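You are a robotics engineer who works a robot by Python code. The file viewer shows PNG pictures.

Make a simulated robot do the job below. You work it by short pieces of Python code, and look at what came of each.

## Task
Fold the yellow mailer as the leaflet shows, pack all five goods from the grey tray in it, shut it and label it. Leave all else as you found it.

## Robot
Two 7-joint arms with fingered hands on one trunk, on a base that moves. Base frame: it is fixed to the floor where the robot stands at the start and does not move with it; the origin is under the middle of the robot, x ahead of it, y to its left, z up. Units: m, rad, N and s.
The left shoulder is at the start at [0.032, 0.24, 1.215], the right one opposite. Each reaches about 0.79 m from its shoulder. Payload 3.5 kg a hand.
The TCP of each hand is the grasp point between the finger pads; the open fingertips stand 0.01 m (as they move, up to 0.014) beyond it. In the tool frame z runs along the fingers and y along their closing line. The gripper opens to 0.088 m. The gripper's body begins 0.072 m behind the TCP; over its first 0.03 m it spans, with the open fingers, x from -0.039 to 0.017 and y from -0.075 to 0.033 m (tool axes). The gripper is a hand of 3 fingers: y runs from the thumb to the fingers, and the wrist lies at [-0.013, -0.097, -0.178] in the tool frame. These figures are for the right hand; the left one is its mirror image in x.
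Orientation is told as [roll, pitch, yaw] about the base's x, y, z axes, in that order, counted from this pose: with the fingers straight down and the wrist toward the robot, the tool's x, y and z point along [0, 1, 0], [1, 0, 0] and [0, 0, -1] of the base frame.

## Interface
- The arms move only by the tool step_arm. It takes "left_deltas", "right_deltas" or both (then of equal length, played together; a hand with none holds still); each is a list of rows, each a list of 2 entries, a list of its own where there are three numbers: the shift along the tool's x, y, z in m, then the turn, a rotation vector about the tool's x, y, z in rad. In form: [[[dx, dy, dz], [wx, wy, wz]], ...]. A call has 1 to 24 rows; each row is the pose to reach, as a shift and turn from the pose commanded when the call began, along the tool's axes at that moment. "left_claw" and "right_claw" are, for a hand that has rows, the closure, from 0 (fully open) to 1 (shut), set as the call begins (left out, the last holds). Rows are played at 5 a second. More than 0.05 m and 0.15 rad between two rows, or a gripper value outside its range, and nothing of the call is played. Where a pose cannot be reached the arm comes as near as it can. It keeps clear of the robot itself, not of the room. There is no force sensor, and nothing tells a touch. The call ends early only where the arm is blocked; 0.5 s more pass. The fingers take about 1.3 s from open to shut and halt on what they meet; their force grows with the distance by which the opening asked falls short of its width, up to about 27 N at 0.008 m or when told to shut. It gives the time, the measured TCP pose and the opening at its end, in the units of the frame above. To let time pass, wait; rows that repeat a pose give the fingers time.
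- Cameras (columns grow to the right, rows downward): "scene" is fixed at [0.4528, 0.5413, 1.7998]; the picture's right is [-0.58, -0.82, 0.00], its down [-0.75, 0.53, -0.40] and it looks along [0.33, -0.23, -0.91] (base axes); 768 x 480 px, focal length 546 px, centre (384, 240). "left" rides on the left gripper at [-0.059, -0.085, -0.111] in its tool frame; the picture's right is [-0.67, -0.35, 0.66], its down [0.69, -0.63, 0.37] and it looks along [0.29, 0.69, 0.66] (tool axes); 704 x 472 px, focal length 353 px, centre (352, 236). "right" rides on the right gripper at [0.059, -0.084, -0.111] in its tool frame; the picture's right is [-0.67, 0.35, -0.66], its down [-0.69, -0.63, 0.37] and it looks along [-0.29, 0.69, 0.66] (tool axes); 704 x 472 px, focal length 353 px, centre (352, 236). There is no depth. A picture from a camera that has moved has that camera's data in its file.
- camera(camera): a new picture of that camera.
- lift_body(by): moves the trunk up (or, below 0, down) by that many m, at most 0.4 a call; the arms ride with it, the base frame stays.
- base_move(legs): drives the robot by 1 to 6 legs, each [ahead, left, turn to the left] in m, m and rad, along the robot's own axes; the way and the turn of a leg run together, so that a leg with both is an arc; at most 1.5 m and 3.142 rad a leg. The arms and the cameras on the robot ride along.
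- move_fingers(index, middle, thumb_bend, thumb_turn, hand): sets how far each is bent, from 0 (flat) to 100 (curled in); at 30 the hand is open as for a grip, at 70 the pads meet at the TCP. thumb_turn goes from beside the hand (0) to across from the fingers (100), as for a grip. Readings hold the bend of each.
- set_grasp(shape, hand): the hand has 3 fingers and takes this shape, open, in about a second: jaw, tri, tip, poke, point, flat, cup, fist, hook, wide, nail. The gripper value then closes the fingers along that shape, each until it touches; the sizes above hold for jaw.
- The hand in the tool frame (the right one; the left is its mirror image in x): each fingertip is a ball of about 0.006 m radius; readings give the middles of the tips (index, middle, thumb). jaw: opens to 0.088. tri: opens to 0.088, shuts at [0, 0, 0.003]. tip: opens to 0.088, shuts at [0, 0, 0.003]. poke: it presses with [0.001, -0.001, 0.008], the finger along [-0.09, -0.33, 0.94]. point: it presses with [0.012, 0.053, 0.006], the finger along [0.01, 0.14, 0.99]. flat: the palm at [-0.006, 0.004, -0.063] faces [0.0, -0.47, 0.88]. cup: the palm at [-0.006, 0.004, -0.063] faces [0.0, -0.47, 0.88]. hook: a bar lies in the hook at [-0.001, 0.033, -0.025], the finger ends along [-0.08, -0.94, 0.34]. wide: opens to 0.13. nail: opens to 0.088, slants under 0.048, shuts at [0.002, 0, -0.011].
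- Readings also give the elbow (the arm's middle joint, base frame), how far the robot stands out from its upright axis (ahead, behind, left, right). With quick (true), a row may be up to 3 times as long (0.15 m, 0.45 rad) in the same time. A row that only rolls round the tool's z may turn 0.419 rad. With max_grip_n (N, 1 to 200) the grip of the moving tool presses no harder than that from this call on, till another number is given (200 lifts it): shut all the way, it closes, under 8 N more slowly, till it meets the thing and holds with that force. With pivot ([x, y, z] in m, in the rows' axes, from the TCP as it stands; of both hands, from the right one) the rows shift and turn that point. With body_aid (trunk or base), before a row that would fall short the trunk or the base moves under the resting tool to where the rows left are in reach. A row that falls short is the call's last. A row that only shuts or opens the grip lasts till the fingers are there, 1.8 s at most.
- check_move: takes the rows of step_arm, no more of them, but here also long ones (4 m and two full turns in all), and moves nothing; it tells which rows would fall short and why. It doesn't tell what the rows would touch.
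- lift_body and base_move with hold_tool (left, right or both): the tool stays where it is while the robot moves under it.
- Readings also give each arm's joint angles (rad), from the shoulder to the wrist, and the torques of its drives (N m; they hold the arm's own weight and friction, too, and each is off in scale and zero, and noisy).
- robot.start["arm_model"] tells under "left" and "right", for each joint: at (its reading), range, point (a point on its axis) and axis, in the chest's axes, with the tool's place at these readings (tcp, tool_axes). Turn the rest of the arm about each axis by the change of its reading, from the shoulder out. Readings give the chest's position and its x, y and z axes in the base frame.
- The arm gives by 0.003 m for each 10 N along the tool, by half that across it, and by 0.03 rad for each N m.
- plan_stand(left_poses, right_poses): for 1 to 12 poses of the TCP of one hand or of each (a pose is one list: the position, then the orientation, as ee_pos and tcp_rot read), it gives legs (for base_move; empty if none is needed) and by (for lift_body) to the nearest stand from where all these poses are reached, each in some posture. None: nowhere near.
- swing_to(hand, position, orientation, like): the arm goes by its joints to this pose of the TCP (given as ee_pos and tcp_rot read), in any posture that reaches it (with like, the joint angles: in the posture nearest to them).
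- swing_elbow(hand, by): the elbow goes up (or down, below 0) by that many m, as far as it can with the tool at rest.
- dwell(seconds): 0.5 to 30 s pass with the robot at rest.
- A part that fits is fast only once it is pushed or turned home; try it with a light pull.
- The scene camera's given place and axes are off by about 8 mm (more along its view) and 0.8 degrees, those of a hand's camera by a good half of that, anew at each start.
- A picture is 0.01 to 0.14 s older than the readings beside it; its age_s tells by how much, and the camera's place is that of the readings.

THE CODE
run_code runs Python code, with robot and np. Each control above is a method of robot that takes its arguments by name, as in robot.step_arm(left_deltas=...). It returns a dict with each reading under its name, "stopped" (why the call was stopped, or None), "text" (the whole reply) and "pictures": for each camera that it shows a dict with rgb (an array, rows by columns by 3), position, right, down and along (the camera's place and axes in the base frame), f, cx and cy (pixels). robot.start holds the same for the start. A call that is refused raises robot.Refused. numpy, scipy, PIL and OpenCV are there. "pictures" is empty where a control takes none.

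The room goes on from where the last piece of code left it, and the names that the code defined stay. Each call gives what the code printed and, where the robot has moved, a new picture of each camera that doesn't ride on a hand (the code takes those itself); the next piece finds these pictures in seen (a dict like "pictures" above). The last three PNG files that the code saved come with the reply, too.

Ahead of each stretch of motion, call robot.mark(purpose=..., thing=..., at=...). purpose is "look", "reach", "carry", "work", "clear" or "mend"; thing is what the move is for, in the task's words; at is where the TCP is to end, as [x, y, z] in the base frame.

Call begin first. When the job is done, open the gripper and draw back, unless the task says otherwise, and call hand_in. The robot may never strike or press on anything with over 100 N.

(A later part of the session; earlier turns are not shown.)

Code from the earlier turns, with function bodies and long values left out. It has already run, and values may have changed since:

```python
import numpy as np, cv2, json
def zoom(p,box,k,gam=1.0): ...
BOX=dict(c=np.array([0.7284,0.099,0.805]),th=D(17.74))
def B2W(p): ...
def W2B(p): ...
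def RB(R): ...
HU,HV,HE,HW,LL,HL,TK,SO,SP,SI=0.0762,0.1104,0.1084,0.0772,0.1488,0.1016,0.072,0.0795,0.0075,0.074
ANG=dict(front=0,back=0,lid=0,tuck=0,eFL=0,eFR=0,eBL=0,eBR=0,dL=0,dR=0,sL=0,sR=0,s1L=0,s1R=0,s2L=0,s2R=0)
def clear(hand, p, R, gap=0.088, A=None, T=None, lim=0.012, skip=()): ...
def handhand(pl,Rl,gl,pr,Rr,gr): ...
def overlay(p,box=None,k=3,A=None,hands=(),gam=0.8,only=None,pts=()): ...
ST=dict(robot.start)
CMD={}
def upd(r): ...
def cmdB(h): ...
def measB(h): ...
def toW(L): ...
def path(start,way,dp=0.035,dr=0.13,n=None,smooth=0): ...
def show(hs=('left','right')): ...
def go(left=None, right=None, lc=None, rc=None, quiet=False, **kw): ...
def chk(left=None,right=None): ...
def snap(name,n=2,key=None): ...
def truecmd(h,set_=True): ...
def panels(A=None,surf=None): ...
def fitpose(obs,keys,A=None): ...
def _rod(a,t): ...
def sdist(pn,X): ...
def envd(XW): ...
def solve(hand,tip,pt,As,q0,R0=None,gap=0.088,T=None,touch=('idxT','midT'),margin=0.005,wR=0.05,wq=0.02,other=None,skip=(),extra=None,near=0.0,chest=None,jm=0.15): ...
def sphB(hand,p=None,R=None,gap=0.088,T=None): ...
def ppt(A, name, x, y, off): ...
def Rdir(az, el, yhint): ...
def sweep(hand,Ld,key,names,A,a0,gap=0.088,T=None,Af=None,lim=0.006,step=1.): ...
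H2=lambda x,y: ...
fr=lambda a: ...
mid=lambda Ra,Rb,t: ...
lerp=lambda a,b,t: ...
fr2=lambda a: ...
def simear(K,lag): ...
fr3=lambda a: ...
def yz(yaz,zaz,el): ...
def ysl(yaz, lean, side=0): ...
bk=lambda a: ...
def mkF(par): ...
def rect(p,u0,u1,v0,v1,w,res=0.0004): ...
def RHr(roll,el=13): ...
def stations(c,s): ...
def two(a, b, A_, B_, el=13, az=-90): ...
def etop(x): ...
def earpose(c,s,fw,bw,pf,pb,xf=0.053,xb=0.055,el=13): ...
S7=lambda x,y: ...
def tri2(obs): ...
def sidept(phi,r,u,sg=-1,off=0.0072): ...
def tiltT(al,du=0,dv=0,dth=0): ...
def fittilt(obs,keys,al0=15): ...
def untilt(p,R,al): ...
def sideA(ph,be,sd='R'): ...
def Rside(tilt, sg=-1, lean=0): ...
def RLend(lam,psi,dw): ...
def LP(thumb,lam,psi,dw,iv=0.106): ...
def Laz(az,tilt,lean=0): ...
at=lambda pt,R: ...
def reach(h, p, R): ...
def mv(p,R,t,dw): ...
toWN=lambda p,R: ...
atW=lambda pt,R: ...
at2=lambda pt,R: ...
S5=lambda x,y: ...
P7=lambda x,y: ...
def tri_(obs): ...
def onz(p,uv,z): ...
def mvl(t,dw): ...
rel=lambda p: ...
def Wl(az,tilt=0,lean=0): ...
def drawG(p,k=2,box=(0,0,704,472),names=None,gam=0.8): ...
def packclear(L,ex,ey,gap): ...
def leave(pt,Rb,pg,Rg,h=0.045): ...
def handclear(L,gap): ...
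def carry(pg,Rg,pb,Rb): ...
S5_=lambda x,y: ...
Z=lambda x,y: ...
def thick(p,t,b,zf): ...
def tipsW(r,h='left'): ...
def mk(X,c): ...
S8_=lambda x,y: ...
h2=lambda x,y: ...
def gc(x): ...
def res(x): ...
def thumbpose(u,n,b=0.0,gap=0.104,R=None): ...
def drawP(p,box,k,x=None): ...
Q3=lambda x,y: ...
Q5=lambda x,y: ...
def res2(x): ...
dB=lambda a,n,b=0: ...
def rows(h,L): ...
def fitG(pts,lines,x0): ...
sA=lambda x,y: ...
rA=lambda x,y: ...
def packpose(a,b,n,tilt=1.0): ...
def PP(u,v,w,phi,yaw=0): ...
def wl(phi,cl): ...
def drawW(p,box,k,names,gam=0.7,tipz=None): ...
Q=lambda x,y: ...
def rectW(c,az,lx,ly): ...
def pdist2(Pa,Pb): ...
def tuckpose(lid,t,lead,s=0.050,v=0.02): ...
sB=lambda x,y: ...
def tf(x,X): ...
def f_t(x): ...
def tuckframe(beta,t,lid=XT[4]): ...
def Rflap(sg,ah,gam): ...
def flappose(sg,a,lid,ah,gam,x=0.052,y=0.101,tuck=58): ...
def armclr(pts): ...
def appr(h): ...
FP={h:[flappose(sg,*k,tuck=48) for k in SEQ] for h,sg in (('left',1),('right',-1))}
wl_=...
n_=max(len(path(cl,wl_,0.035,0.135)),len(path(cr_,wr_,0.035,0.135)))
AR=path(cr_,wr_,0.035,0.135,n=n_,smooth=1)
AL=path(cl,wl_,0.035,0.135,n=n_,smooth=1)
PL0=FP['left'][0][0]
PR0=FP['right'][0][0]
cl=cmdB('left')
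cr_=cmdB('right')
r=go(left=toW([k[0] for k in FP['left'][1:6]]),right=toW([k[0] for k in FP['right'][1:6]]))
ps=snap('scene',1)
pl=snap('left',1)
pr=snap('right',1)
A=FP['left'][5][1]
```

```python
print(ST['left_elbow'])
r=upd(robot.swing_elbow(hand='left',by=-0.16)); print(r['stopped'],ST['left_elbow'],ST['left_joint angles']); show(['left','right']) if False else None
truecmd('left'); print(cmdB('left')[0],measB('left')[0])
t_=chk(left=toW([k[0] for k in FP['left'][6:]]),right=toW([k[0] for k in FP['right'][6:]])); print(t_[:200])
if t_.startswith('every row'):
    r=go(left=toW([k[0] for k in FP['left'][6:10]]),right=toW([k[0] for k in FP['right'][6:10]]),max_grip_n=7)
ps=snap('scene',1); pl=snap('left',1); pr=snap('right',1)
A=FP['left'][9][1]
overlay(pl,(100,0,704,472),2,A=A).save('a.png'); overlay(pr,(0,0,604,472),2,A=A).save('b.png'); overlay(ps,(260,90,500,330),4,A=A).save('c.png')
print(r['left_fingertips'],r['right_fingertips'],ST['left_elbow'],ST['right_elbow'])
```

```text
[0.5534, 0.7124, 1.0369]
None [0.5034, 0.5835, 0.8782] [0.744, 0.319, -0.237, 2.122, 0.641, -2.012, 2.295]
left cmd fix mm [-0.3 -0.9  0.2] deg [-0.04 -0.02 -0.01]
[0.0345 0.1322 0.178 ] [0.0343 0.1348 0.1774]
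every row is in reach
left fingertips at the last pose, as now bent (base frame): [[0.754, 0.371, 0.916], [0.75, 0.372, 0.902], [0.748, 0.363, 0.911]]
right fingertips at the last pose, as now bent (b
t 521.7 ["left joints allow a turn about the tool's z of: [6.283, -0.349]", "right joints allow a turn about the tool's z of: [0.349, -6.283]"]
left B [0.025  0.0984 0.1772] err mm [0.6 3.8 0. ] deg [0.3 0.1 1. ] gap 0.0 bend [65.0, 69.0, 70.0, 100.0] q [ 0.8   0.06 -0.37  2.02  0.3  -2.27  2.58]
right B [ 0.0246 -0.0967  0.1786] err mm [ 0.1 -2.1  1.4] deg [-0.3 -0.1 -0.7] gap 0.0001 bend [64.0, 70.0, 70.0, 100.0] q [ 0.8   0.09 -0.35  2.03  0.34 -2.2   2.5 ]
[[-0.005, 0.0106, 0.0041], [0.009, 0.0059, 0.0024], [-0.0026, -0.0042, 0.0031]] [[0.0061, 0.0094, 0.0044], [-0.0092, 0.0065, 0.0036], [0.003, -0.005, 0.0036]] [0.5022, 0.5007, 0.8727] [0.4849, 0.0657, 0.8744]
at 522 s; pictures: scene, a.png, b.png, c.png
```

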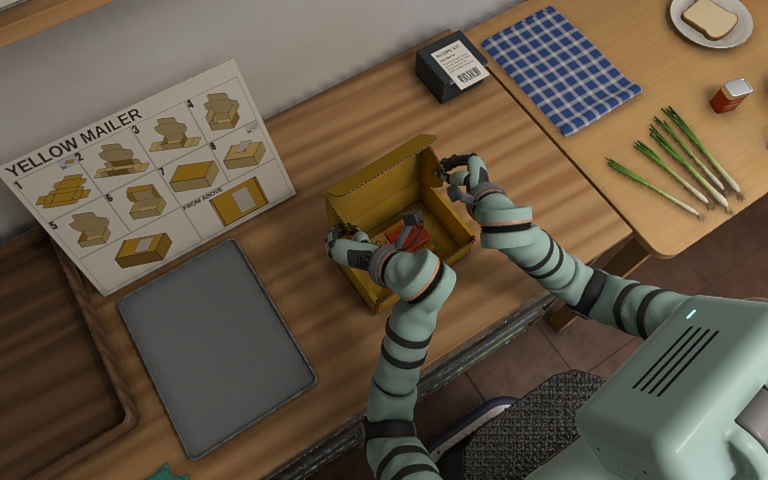

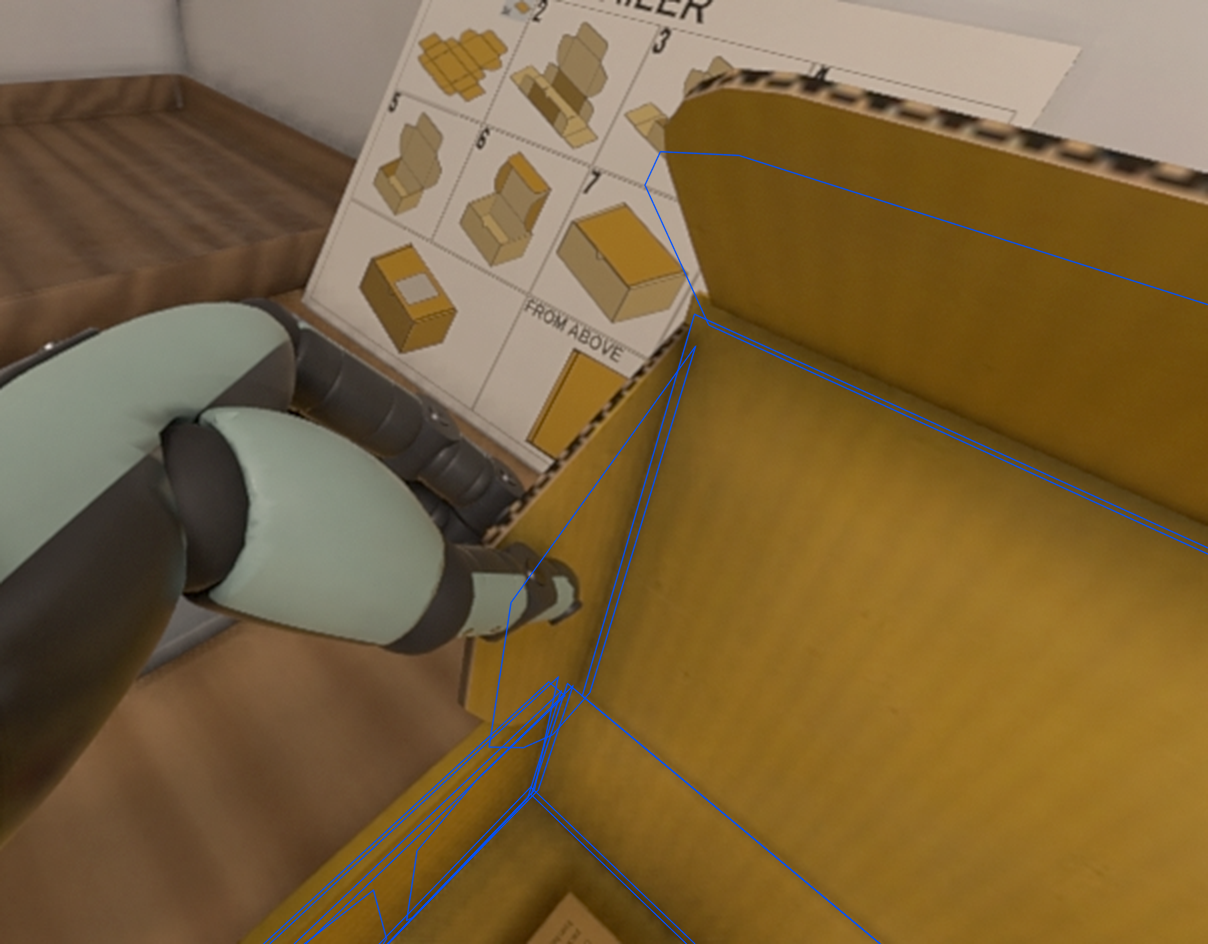

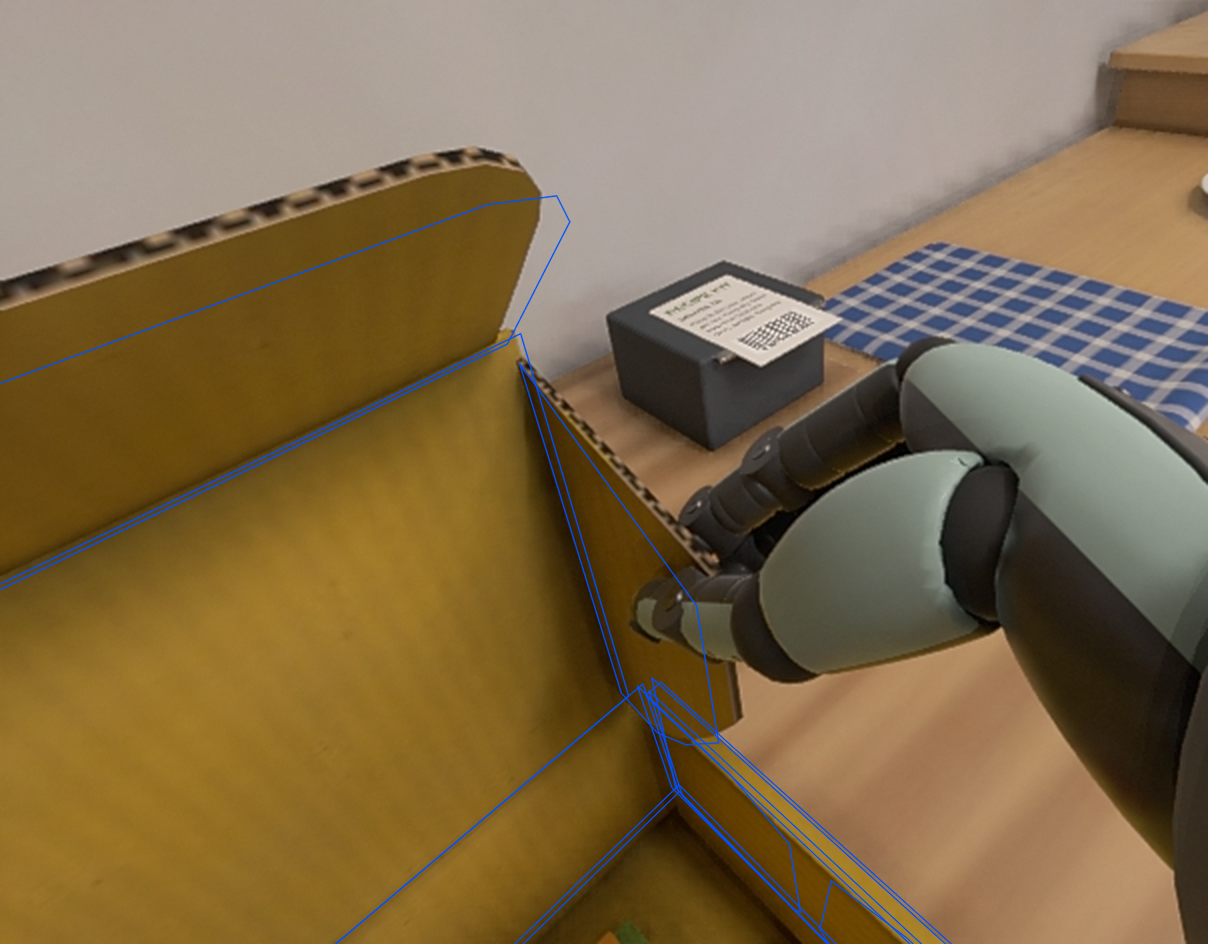

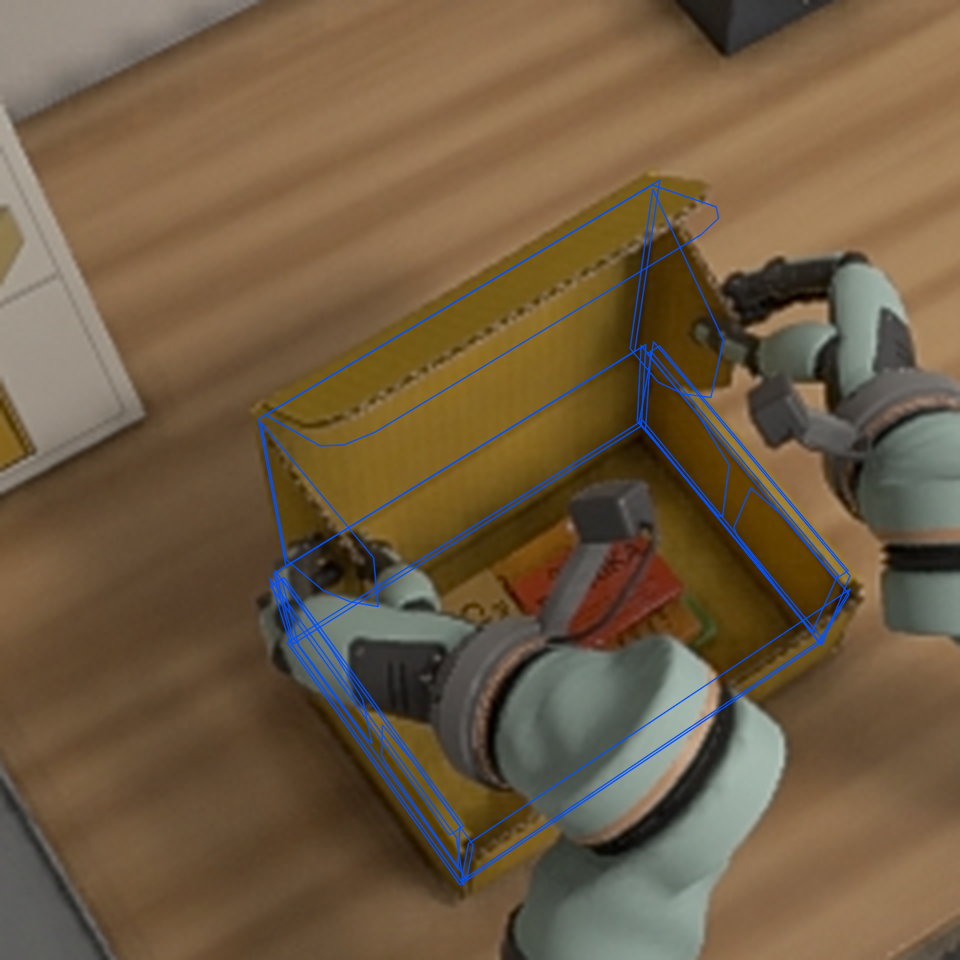

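```python
lA=lambda x,y:(100+x/2-0.5,y/2-0.5)
ANG.update({'dL':90,'dR':90,'lid':1,'tuck':47})
ob=[(pl,'dL',(0.068,0.065),lA(465,706)),(pl,'dL',(0.068,0.117),lA(490,545)),(pl,'lid',(LL,HL),lA(700,294)),(pl,'tuck',(0.056,0.096),lA(665,127)),
(pr,'dR',(0.068,0.065),h2(737,720)),(pr,'dR',(0.068,0.117),h2(712,575)),(pr,'lid',(LL,-HL),h2(511,332)),(pr,'tuck',(0.056,-0.096),h2(539,197)),(pr,'s2R',(0.074,0.070),h2(680,808)),
(ps,'lid',(LL,-HL),sB(651,176)),(ps,'lid',(LL,HL),sB(254,408)),(ps,'sR',(0.0795,-0.077),sB(859,596)),(ps,'base',(-0.0762,0.1104),sB(462,893)),(ps,'dR',(0.068,0.065),sB(731,382))]
fitpose(ob,['lid','tuck','dR','dL']); print(BOX,ANG)
for h,k in (('left','dL'),('right','dR')):
    q=panels()[k]; T=np.array([W2B(x) for x in tipsW(ST,h)])-q['o']; print(h,np.stack([T@q['d'],T@q['e'],T@q['n']],1).round(4).tolist(), cmdB(h)[0])
overlay(pl,(100,0,704,472),2).save('a.png'); overlay(pr,(0,0,604,472),2).save('b.png')
```

```text
{'lid': 1.2, 'tuck': 46.8, 'dR': 90.5, 'dL': 91.6, 'du': -3.2, 'dv': 2.7, 'dth': -0.6} res [-0.5  0.4 -0.2  0.6  0.8  2.3  1.5  3.7  0.9  0.3  0.1 -0.9 -1.5  0.1 -2.   0.2  3.1 -0.4  0.4  0.4 -1.6  1.  -2.2 -2.3 -1.1  0.4 -1.4  2.6]
bench frame [0.2186 0.4257 0.0018] 1.457140957274178
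{'c': array([0.7737, 0.2765, 0.8034]), 'th': np.float64(-0.02356809262990358)} {'front': 84.7, 'back': 86.8, 'lid': 1.2, 'tuck': 46.8, 'eFL': 90, 'eFR': 90, 'eBL': 90, 'eBR': 90, 'dL': 91.6, 'dR': 90.5, 'sL': 88, 'sR': 88, 's1L': 92, 's1R': 92, 's2L': 90, 's2R': 90}
left [[0.0465, 0.1015, -0.0041], [0.0574, 0.0913, -0.0046], [0.0552, 0.0999, 0.008]] [0.0268 0.0921 0.1772]
right [[0.0446, 0.1036, -0.0046], [0.0546, 0.0919, -0.0068], [0.0534, 0.1013, 0.0069]] [ 0.0287 -0.097   0.1772]
at 522 s; pictures: a.png, b.png
```

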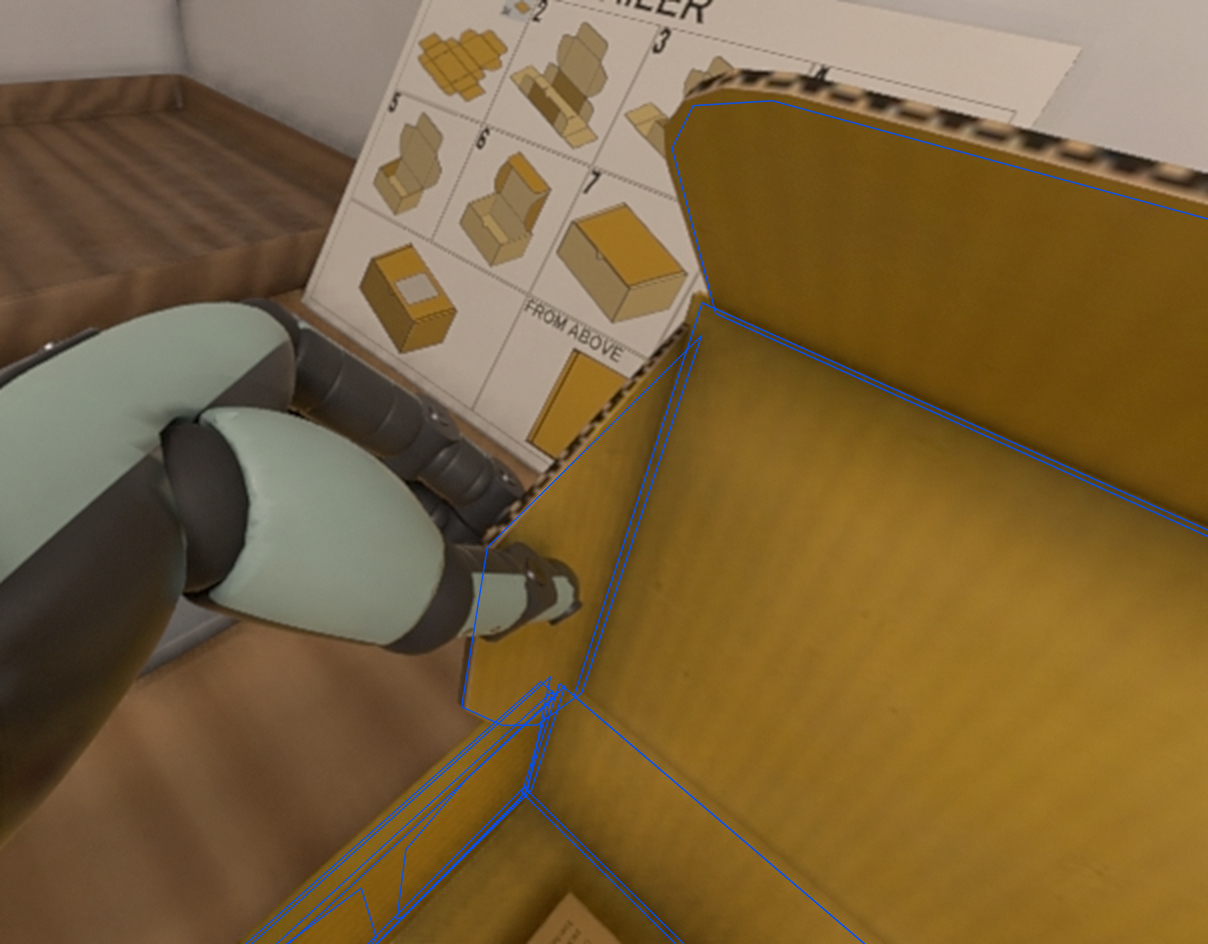

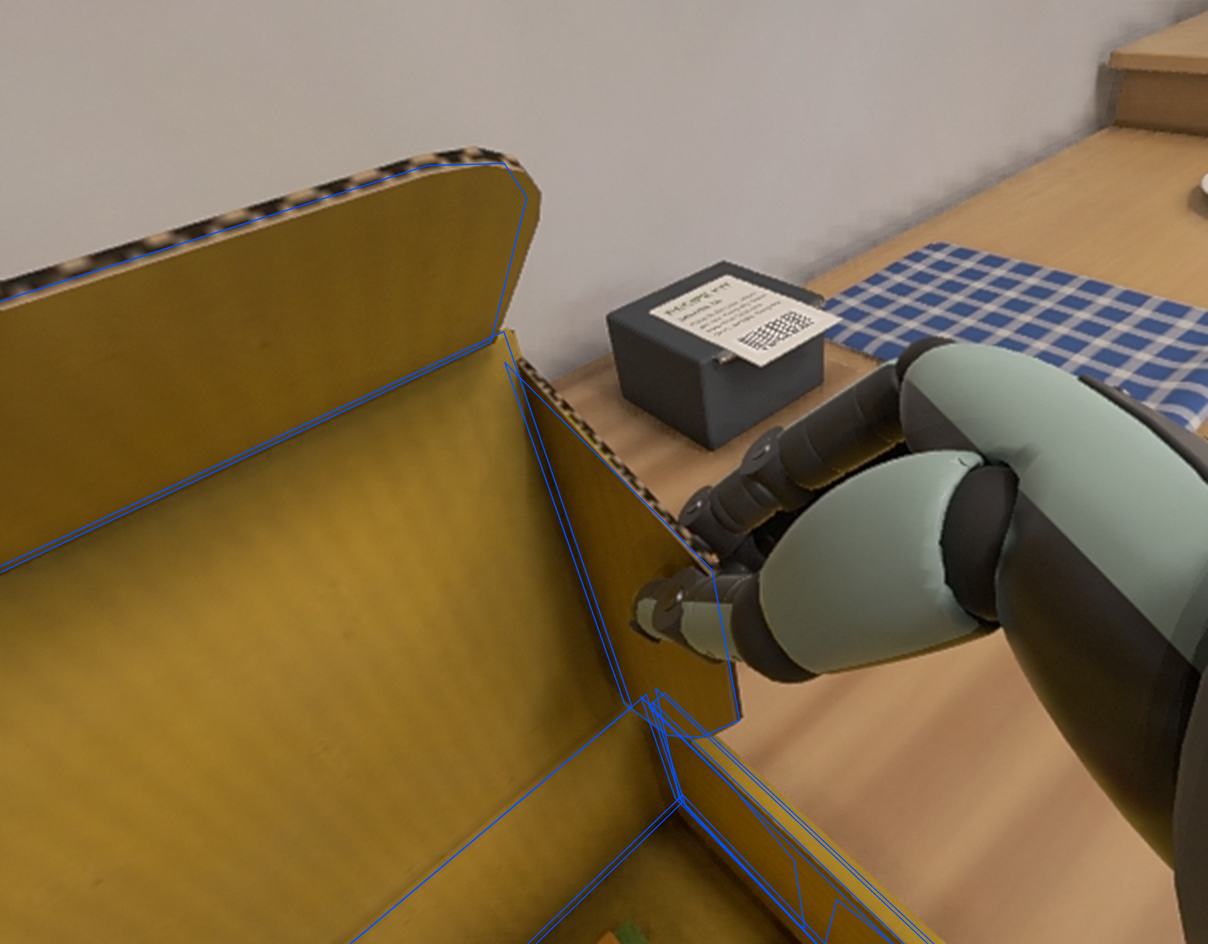

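```python
def fpt(sg,a,lid,x=0.053,y=0.099):
    q=panels({'lid':lid,'dL':a,'dR':a})['dL' if sg>0 else 'dR']; return q['o']+q['d']*x+q['e']*y
S2_=[(96,1.5,62,37),(99.5,3,62,35),(99.5,9,63,32),(99.5,16,64,29),(99.5,24,65,26),(99.5,32,65,23),(99.5,40,65,20),(99.5,47,65,17),(99.5,52,65,15)]
F2={}
for h,sg,k in (('left',1,'dL'),('right',-1,'dR')):
    p0,R0=cmdB(h); tp=np.array([0,0,0.003]); X0=p0+R0@tp
    F2[h]=[]
    for a,lid,ah,gam in S2_:
        R=Rflap(sg,ah,gam); F2[h].append((X0+fpt(sg,a,lid)-fpt(sg,ANG[k],ANG['lid'])-R@tp,R))
for i,k in enumerate(S2_): print(k,F2['left'][i][0].round(3),F2['right'][i][0].round(3),handhand(*F2['left'][i],0.003,*F2['right'][i],0.003),clear('left',*F2['left'][i],0.003,A={'lid':k[1],'dL':99,'dR':99},lim=0.015,skip=('base','dL')))
t_=chk(left=toW(F2['left']),right=toW(F2['right'])); print(t_[:100])
if t_.startswith('every row'):
    robot.mark(purpose='work',thing='lid of the mailer',at=B2W(F2['left'][-1][0]).tolist())
    r=go(left=toW(F2['left'][:5]),right=toW(F2['right'][:5]))
ps=snap('scene',1); pl=snap('left',1); pr=snap('right',1)
A={'lid':24,'dL':99,'dR':99}
overlay(pl,(100,0,704,472),2,A=A).save('a.png'); overlay(pr,(0,0,604,472),2,A=A).save('b.png'); overlay(ps,(260,90,500,330),4,A=A).save('c.png')
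print(r['left_fingertips'],r['right_fingertips'],ST['left_elbow'],ST['right_elbow'])
```

```text
(96, 1.5, 62, 37) [0.027 0.088 0.177] [ 0.029 -0.092  0.177] ('cam', 'cam', 21) {}
(99.5, 3, 62, 35) [0.024 0.085 0.175] [ 0.026 -0.089  0.175] ('cam', 'cam', 19) {}
(99.5, 9, 63, 32) [0.014 0.085 0.169] [ 0.016 -0.089  0.169] ('cam', 'cam', 22) {}
(99.5, 16, 64, 29) [0.003 0.085 0.161] [ 0.005 -0.089  0.161] ('cam', 'cam', 24) {}
(99.5, 24, 65, 26) [-0.008  0.085  0.15 ] [-0.006 -0.089  0.15 ] ('cam', 'cam', 25) {}
(99.5, 32, 65, 23) [-0.017  0.085  0.137] [-0.015 -0.089  0.137] ('cam', 'cam', 30) {}
(99.5, 40, 65, 20) [-0.025  0.085  0.124] [-0.023 -0.089  0.124] ('cam', 'cam', 35) {}
(99.5, 47, 65, 17) [-0.03   0.085  0.111] [-0.028 -0.089  0.111] ('cam', 'cam', 39) {}
(99.5, 52, 65, 15) [-0.033  0.085  0.101] [-0.031 -0.089  0.101] ('cam', 'cam', 42) {'eFL': ('mid', 13), 'sL': ('mid', 10), 's1L': ('mid', 11), 's2L': ('mid', 10)}
every row is in reach
left fingertips at the last pose, as now bent (base frame): [[0.752, 0.37, 0.9
t 523.2 ["left joints allow a turn about the tool's z of: [4.014, -0.524]", "right joints allow a turn about the tool's z of: [0.524, -4.189]"]
left B [-0.0084  0.0877  0.1503] err mm [-0.4  2.8  0.4] deg [ 0.2 -0.3  0.9] gap 0.0 bend [62.0, 66.0, 71.0, 100.0] q [ 0.63  0.18 -0.59  2.14  0.05 -2.05  2.79]
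right B [-0.0085 -0.0894  0.1519] err mm [-2.6 -0.5  2. ] deg [-0.3 -0.5 -0.9] gap 0.0001 bend [62.0, 68.0, 70.0, 100.0] q [ 0.61  0.2  -0.57  2.15  0.05 -1.98  2.72]
[[-0.0046, 0.0127, 0.0051], [0.0093, 0.0096, 0.0045], [0.0007, -0.0042, 0.0036]] [[0.0059, 0.0112, 0.0045], [-0.0092, 0.0074, 0.0039], [0.0001, -0.0071, 0.0028]] [0.4645, 0.5479, 0.8496] [0.4374, 0.0279, 0.845]
at 523 s; pictures: scene, a.png, b.png, c.png
```

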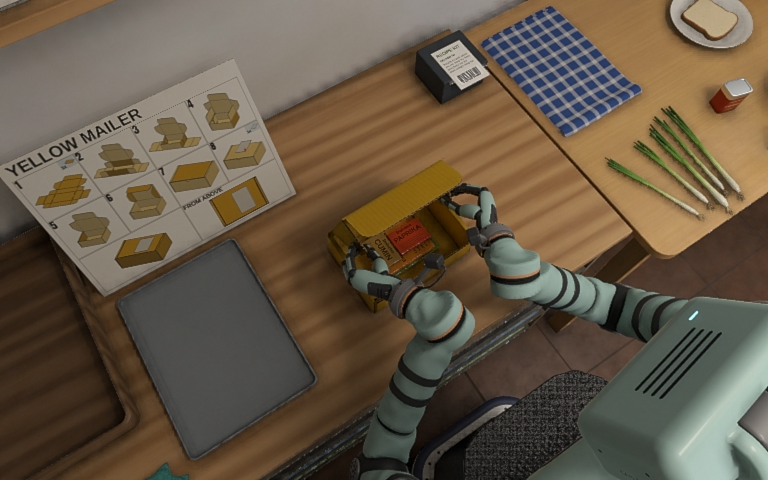

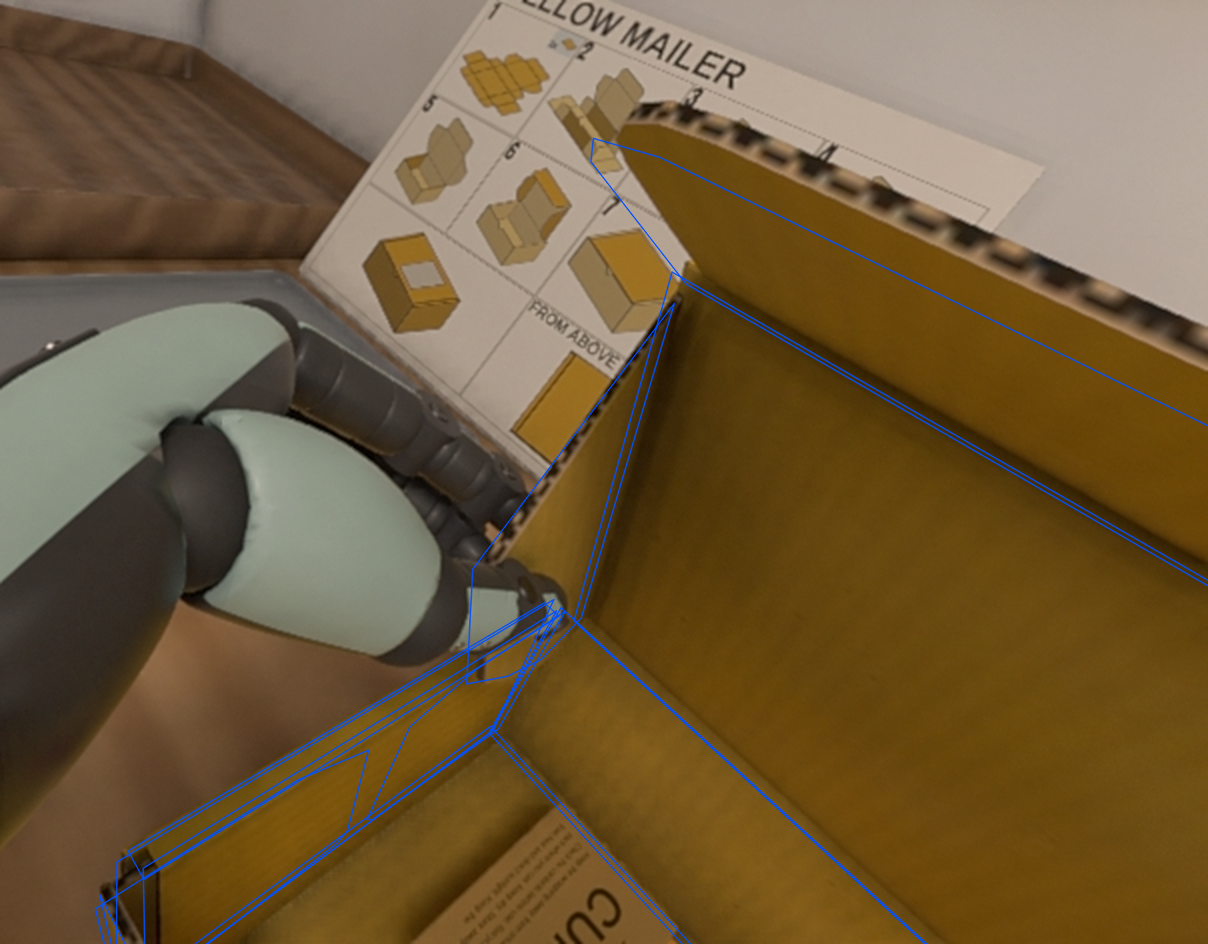

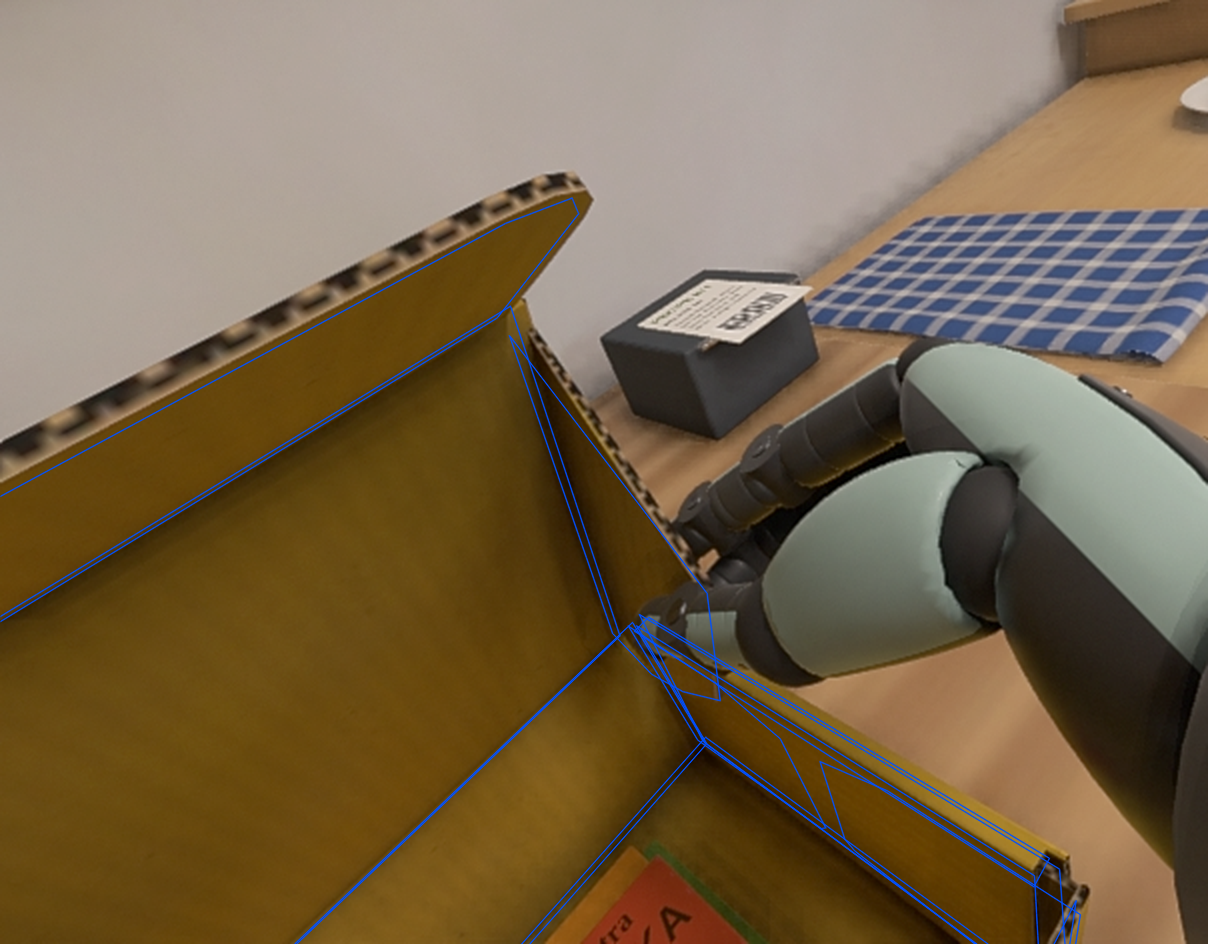

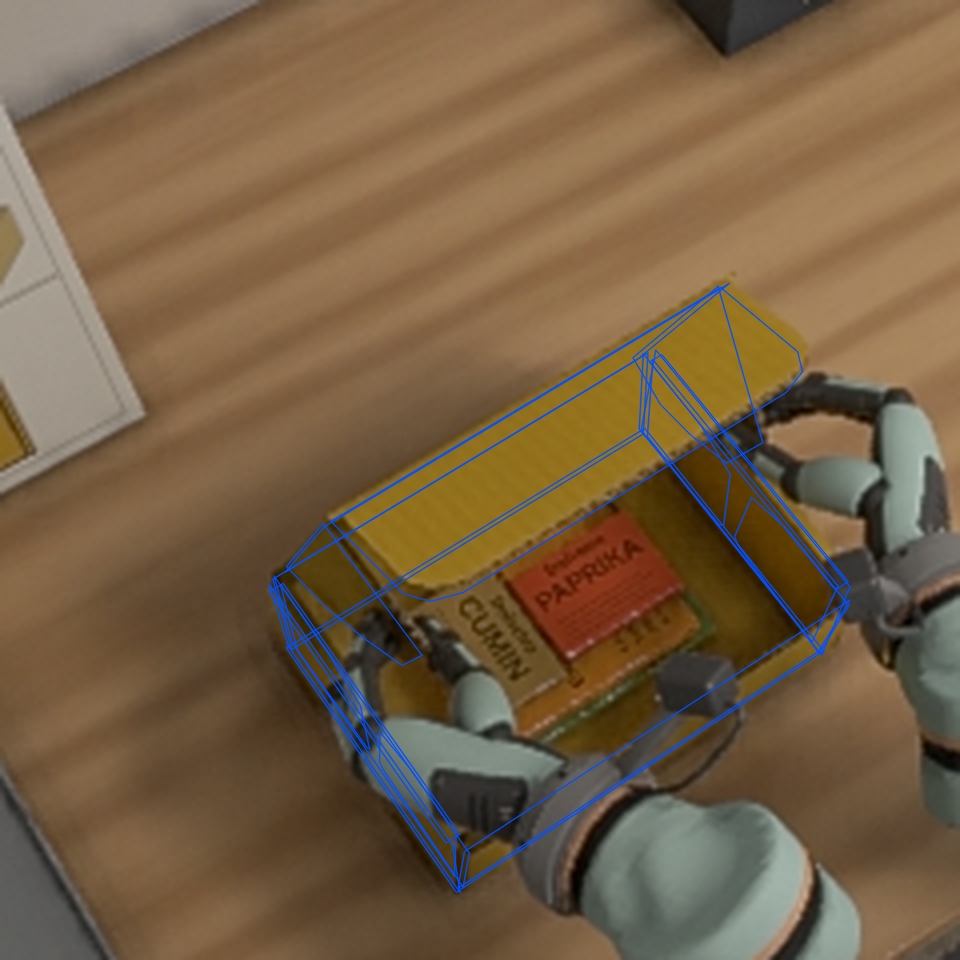

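```python
zoom(pr,(280,260,400,380),9,0.55).save('a.png'); zoom(pl,(300,260,420,380),9,0.55).save('b.png')
ANG.update({'dL':99,'dR':96,'lid':23})
ob=[(pl,'dL',(0.068,0.065),lA(485,678)),(pl,'dL',(0.068,0.117),lA(497,560)),(pl,'lid',(LL,HL),lA(688,264)),(pl,'s2L',(0.074,0.070),lA(497,735)),(pl,'sL',(0.0795,-0.077),lA(122,860)),
(pr,'dR',(0.068,0.065),h2(730,676)),(pr,'dR',(0.068,0.117),h2(700,580)),(pr,'lid',(LL,-HL),h2(523,301)),(pr,'s2R',(0.074,0.070),h2(706,748)),(pr,'sR',(0.0795,-0.077),h2(1068,858)),
(ps,'lid',(LL,-HL),sB(733,274)),(ps,'lid',(LL,HL),sB(333,514)),(ps,'base',(-0.0762,0.1104),sB(460,890))]
fitpose(ob,['lid','dR','dL']); print(BOX,ANG)
```

```text
{'lid': 22.7, 'dR': 97.2, 'dL': 99.5, 'du': 0.8, 'dv': -1.4, 'dth': -0.3} res [-0.7  0.9 -0.1  0.3  1.   1.5 -1.   0.7  1.4  0.6 -1.1  2.6  1.9 -1.6 -3.6 -0.8  2.3 -2.6 -1.6  2.2 -1.   0.8 -2.5  0.7 -0.5  0.2]
bench frame [0.2194 0.4243 0.0018] 1.1119820217117695
{'c': array([0.7744, 0.275 , 0.8034]), 'th': np.float64(-0.02959225249814655)} {'front': 84.7, 'back': 86.8, 'lid': 22.7, 'tuck': 46.8, 'eFL': 90, 'eFR': 90, 'eBL': 90, 'eBR': 90, 'dL': 99.5, 'dR': 97.2, 'sL': 88, 'sR': 88, 's1L': 92, 's1R': 92, 's2L': 90, 's2R': 90}
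at 523 s; pictures: a.png, b.png
```

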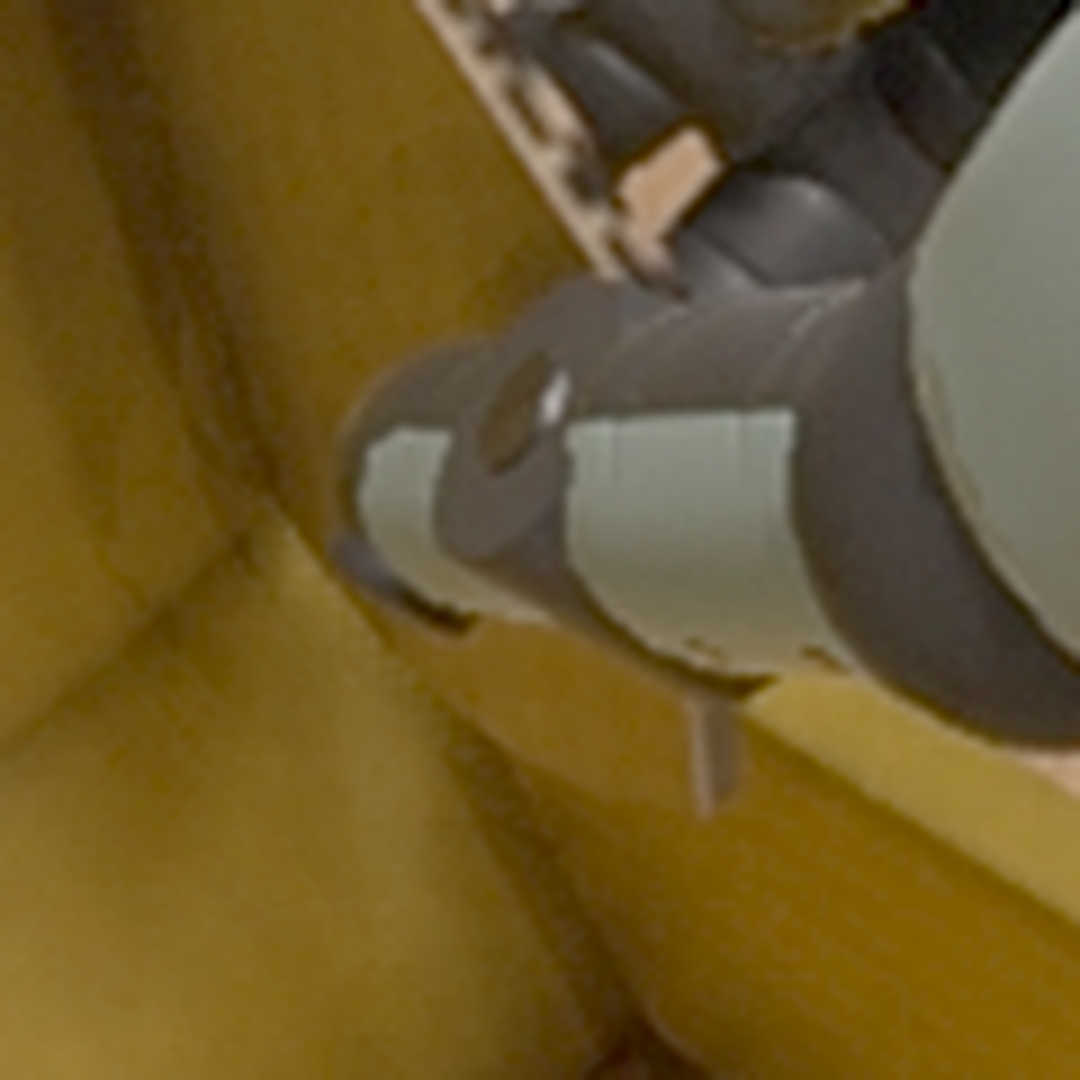

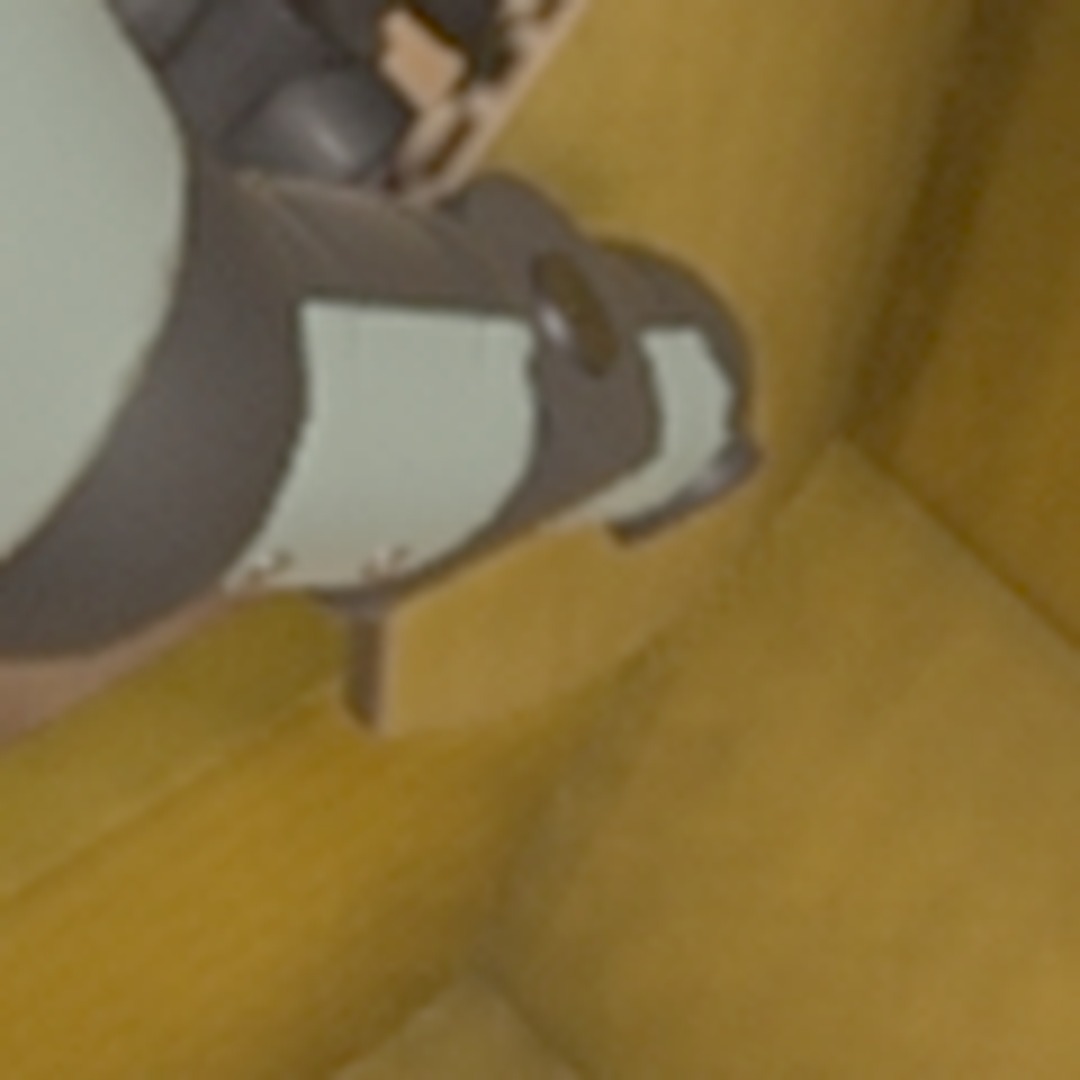

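```python
BOXn={'c':BOX['c'].copy(),'th':BOX['th']}
dL_=CMD['left'][0]-B2W(F2['left'][4][0]); dR_=CMD['right'][0]-B2W(F2['right'][4][0]); print(dL_,dR_)
Ll=[(B2W(p)+dL_,RB(R)) for p,R in F2['left'][5:]]; Lr=[(B2W(p)+dR_,RB(R)) for p,R in F2['right'][5:]]
r=go(left=Ll,right=Lr)
pl=snap('left',1); pr=snap('right',1)
A={'lid':50}
overlay(pl,(100,0,704,472),2,A=A).save('a.png'); overlay(pr,(0,0,604,472),2,A=A).save('b.png')
print(r['left_fingertips'],r['right_fingertips'],ST['left_elbow'],ST['right_elbow'])
```

```text
[-0.0013  0.0014  0.    ] [-0.0002  0.0014  0.    ]
t 524.6 ["left joints allow a turn about the tool's z of: [5.411, -0.524]", "right joints allow a turn about the tool's z of: [0.524, -5.585]"]
left B [-0.033   0.0902  0.0998] err mm [ 1.4  3.7 -1.6] deg [ 0.1 -0.3  0.6] gap 0.0 bend [64.0, 67.0, 70.0, 100.0] q [ 0.41  0.24 -0.72  2.11 -0.36 -1.68  2.92]
right B [-0.0341 -0.0888  0.1041] err mm [-2.8 -1.2  2.7] deg [ 0.1 -0.4 -0.6] gap 0.0001 bend [62.0, 68.0, 71.0, 100.0] q [ 0.39  0.24 -0.68  2.12 -0.36 -1.6   2.85]
[[-0.0056, 0.0109, 0.0041], [0.0093, 0.0087, 0.0041], [0.001, -0.0054, 0.0025]] [[0.0059, 0.0112, 0.0045], [-0.0092, 0.0074, 0.0039], [-0.0014, -0.0064, 0.0034]] [0.4025, 0.5775, 0.819] [0.3684, 0.0095, 0.8217]
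at 525 s; pictures: scene, a.png, b.png
```

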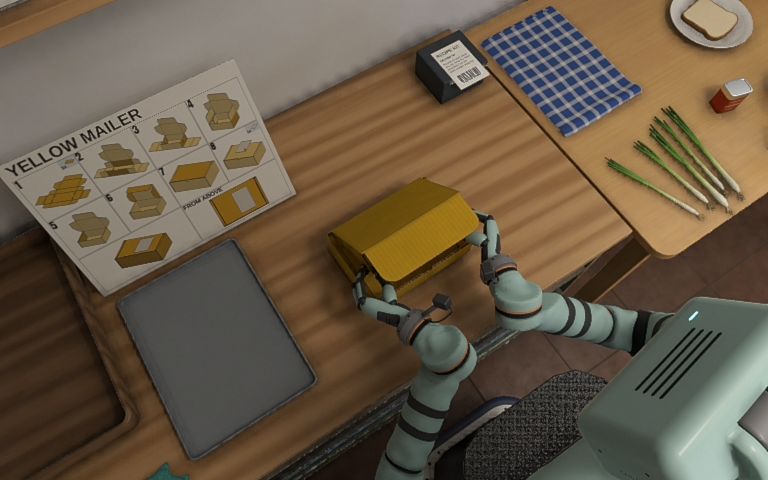

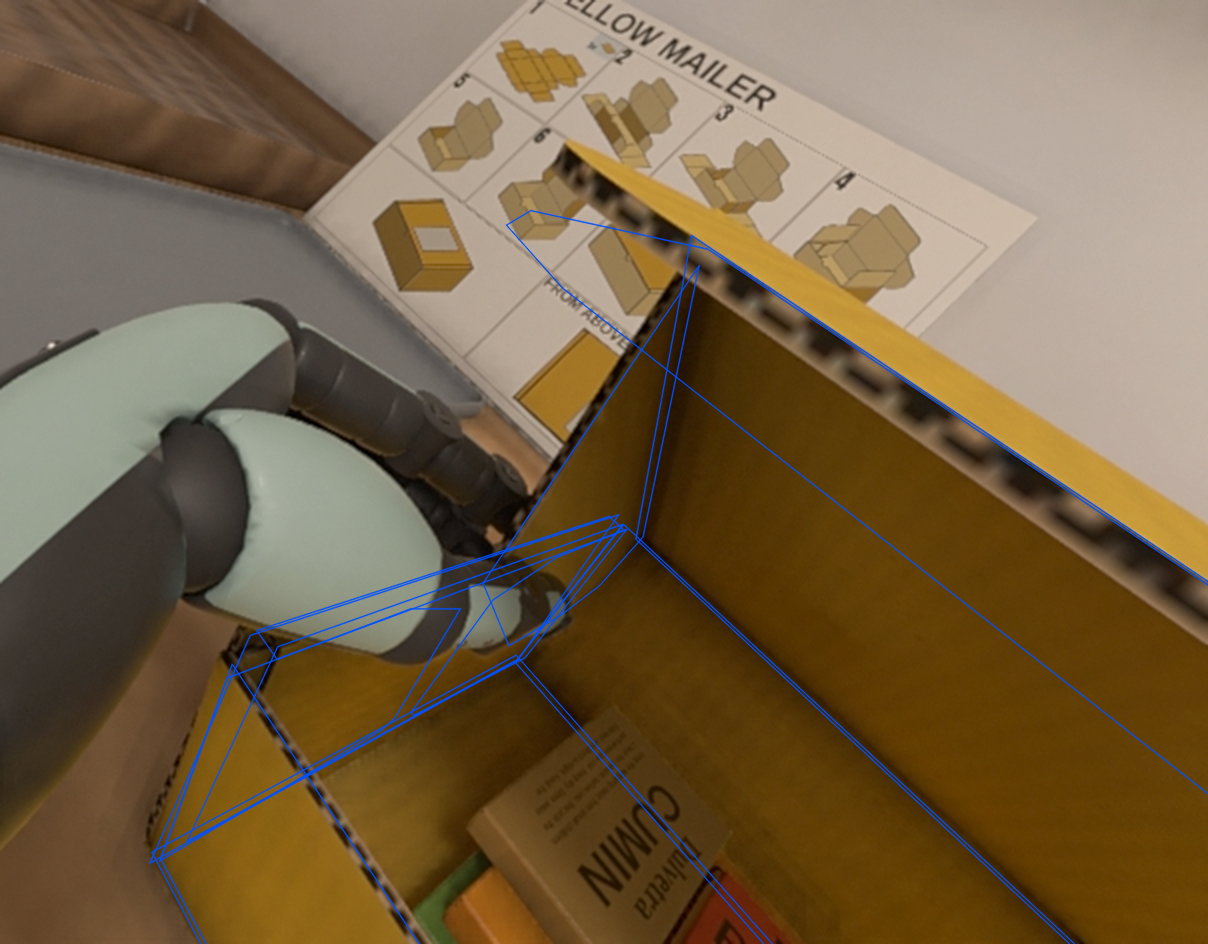

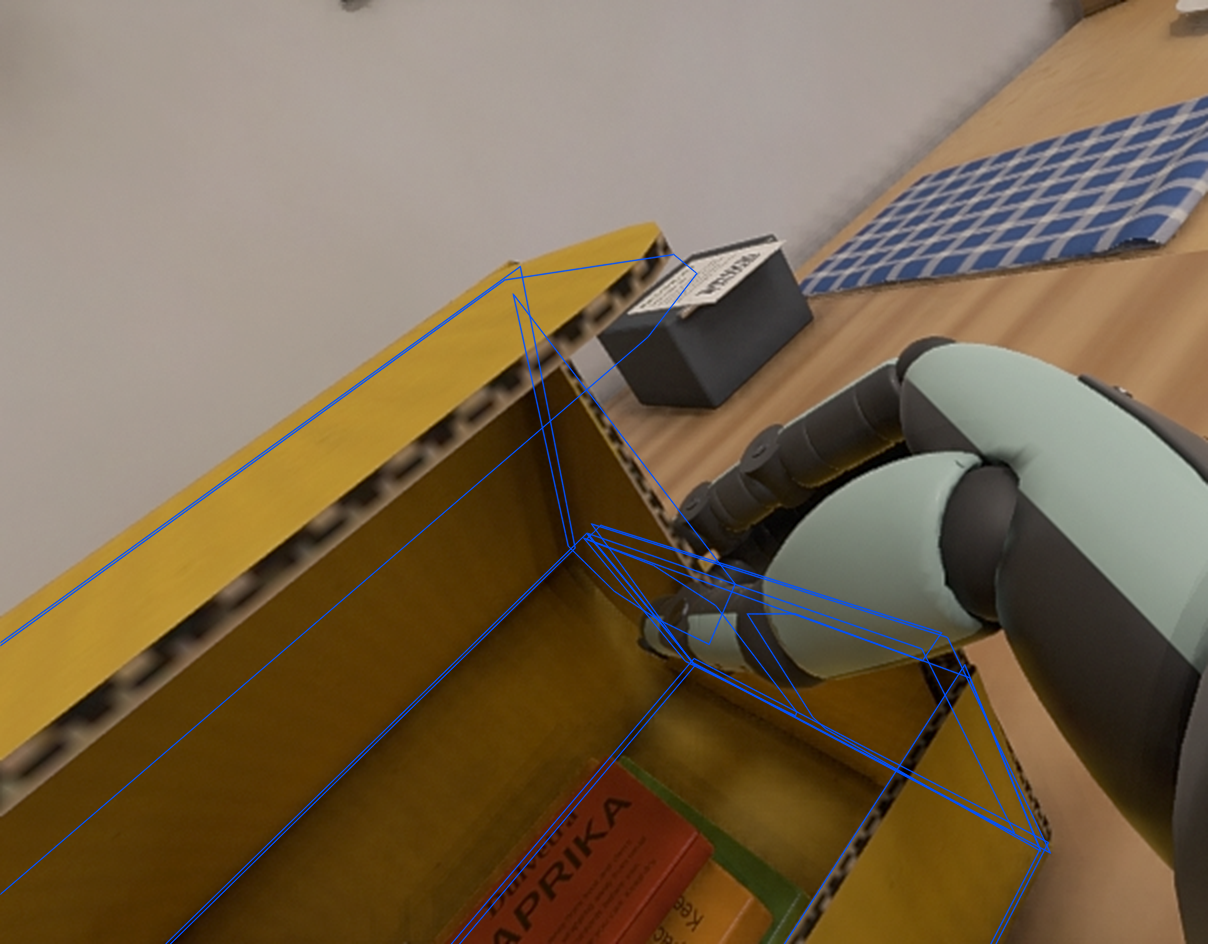

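```python
cl=cmdB('left'); cr_=cmdB('right')
robot.mark(purpose='clear',thing='dust flaps of the lid',at=B2W(cl[0]-cl[1][:,2]*0.05).tolist())
def off(c,sg,out,back,up): return (c[0]+np.array([0,sg*out,up])-c[1][:,2]*back,c[1])
r=go(left=toW([off(cl,1,0.003,0,0.002),off(cl,1,0.006,0,0.004),off(cl,1,0.008,0,0.005)]),right=toW([off(cr_,-1,0.003,0,0.002),off(cr_,-1,0.006,0,0.004),off(cr_,-1,0.008,0,0.005)]),lc=1-0.03/0.13,rc=1-0.03/0.088,max_grip_n=200)
print(r['left_fingertips'],r['right_fingertips'])
pl=snap('left',2); pr=snap('right',2); ps=snap('scene',2)
A={'lid':48,'dL':89,'dR':89,'tuck':44}
overlay(pl,(100,0,704,472),2,A=A).save('a.png'); overlay(pr,(0,0,604,472),2,A=A).save('b.png'); overlay(ps,(290,140,500,330),5,A=A).save('c.png')
```

```text
t 526.2 ["left joints allow a turn about the tool's z of: [5.411, -0.524]", "right joints allow a turn about the tool's z of: [0.524, -5.76]"]
left B [-0.0345  0.0931  0.1046] err mm [-0.2 -1.4 -1.8] deg [-0.   0.1  0.1] gap 0.0297 bend [56.0, 56.0, 57.0, 100.0] q [ 0.37  0.21 -0.67  2.14 -0.37 -1.62  2.83]
right B [-0.0312 -0.0958  0.1067] err mm [ 0.1 -0.3  0.3] deg [0.2 0.2 0. ] gap 0.03 bend [56.0, 56.0, 57.0, 100.0] q [ 0.37  0.22 -0.63  2.14 -0.35 -1.55  2.77]
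[[-0.0051, 0.0209, 0.0033], [0.0093, 0.0217, 0.0028], [0.0005, -0.0221, 0.0031]] [[0.0057, 0.0205, 0.0034], [-0.0103, 0.0213, 0.0027], [-0.0002, -0.0218, 0.0031]]
at 526 s; pictures: scene, a.png, b.png, c.png
```

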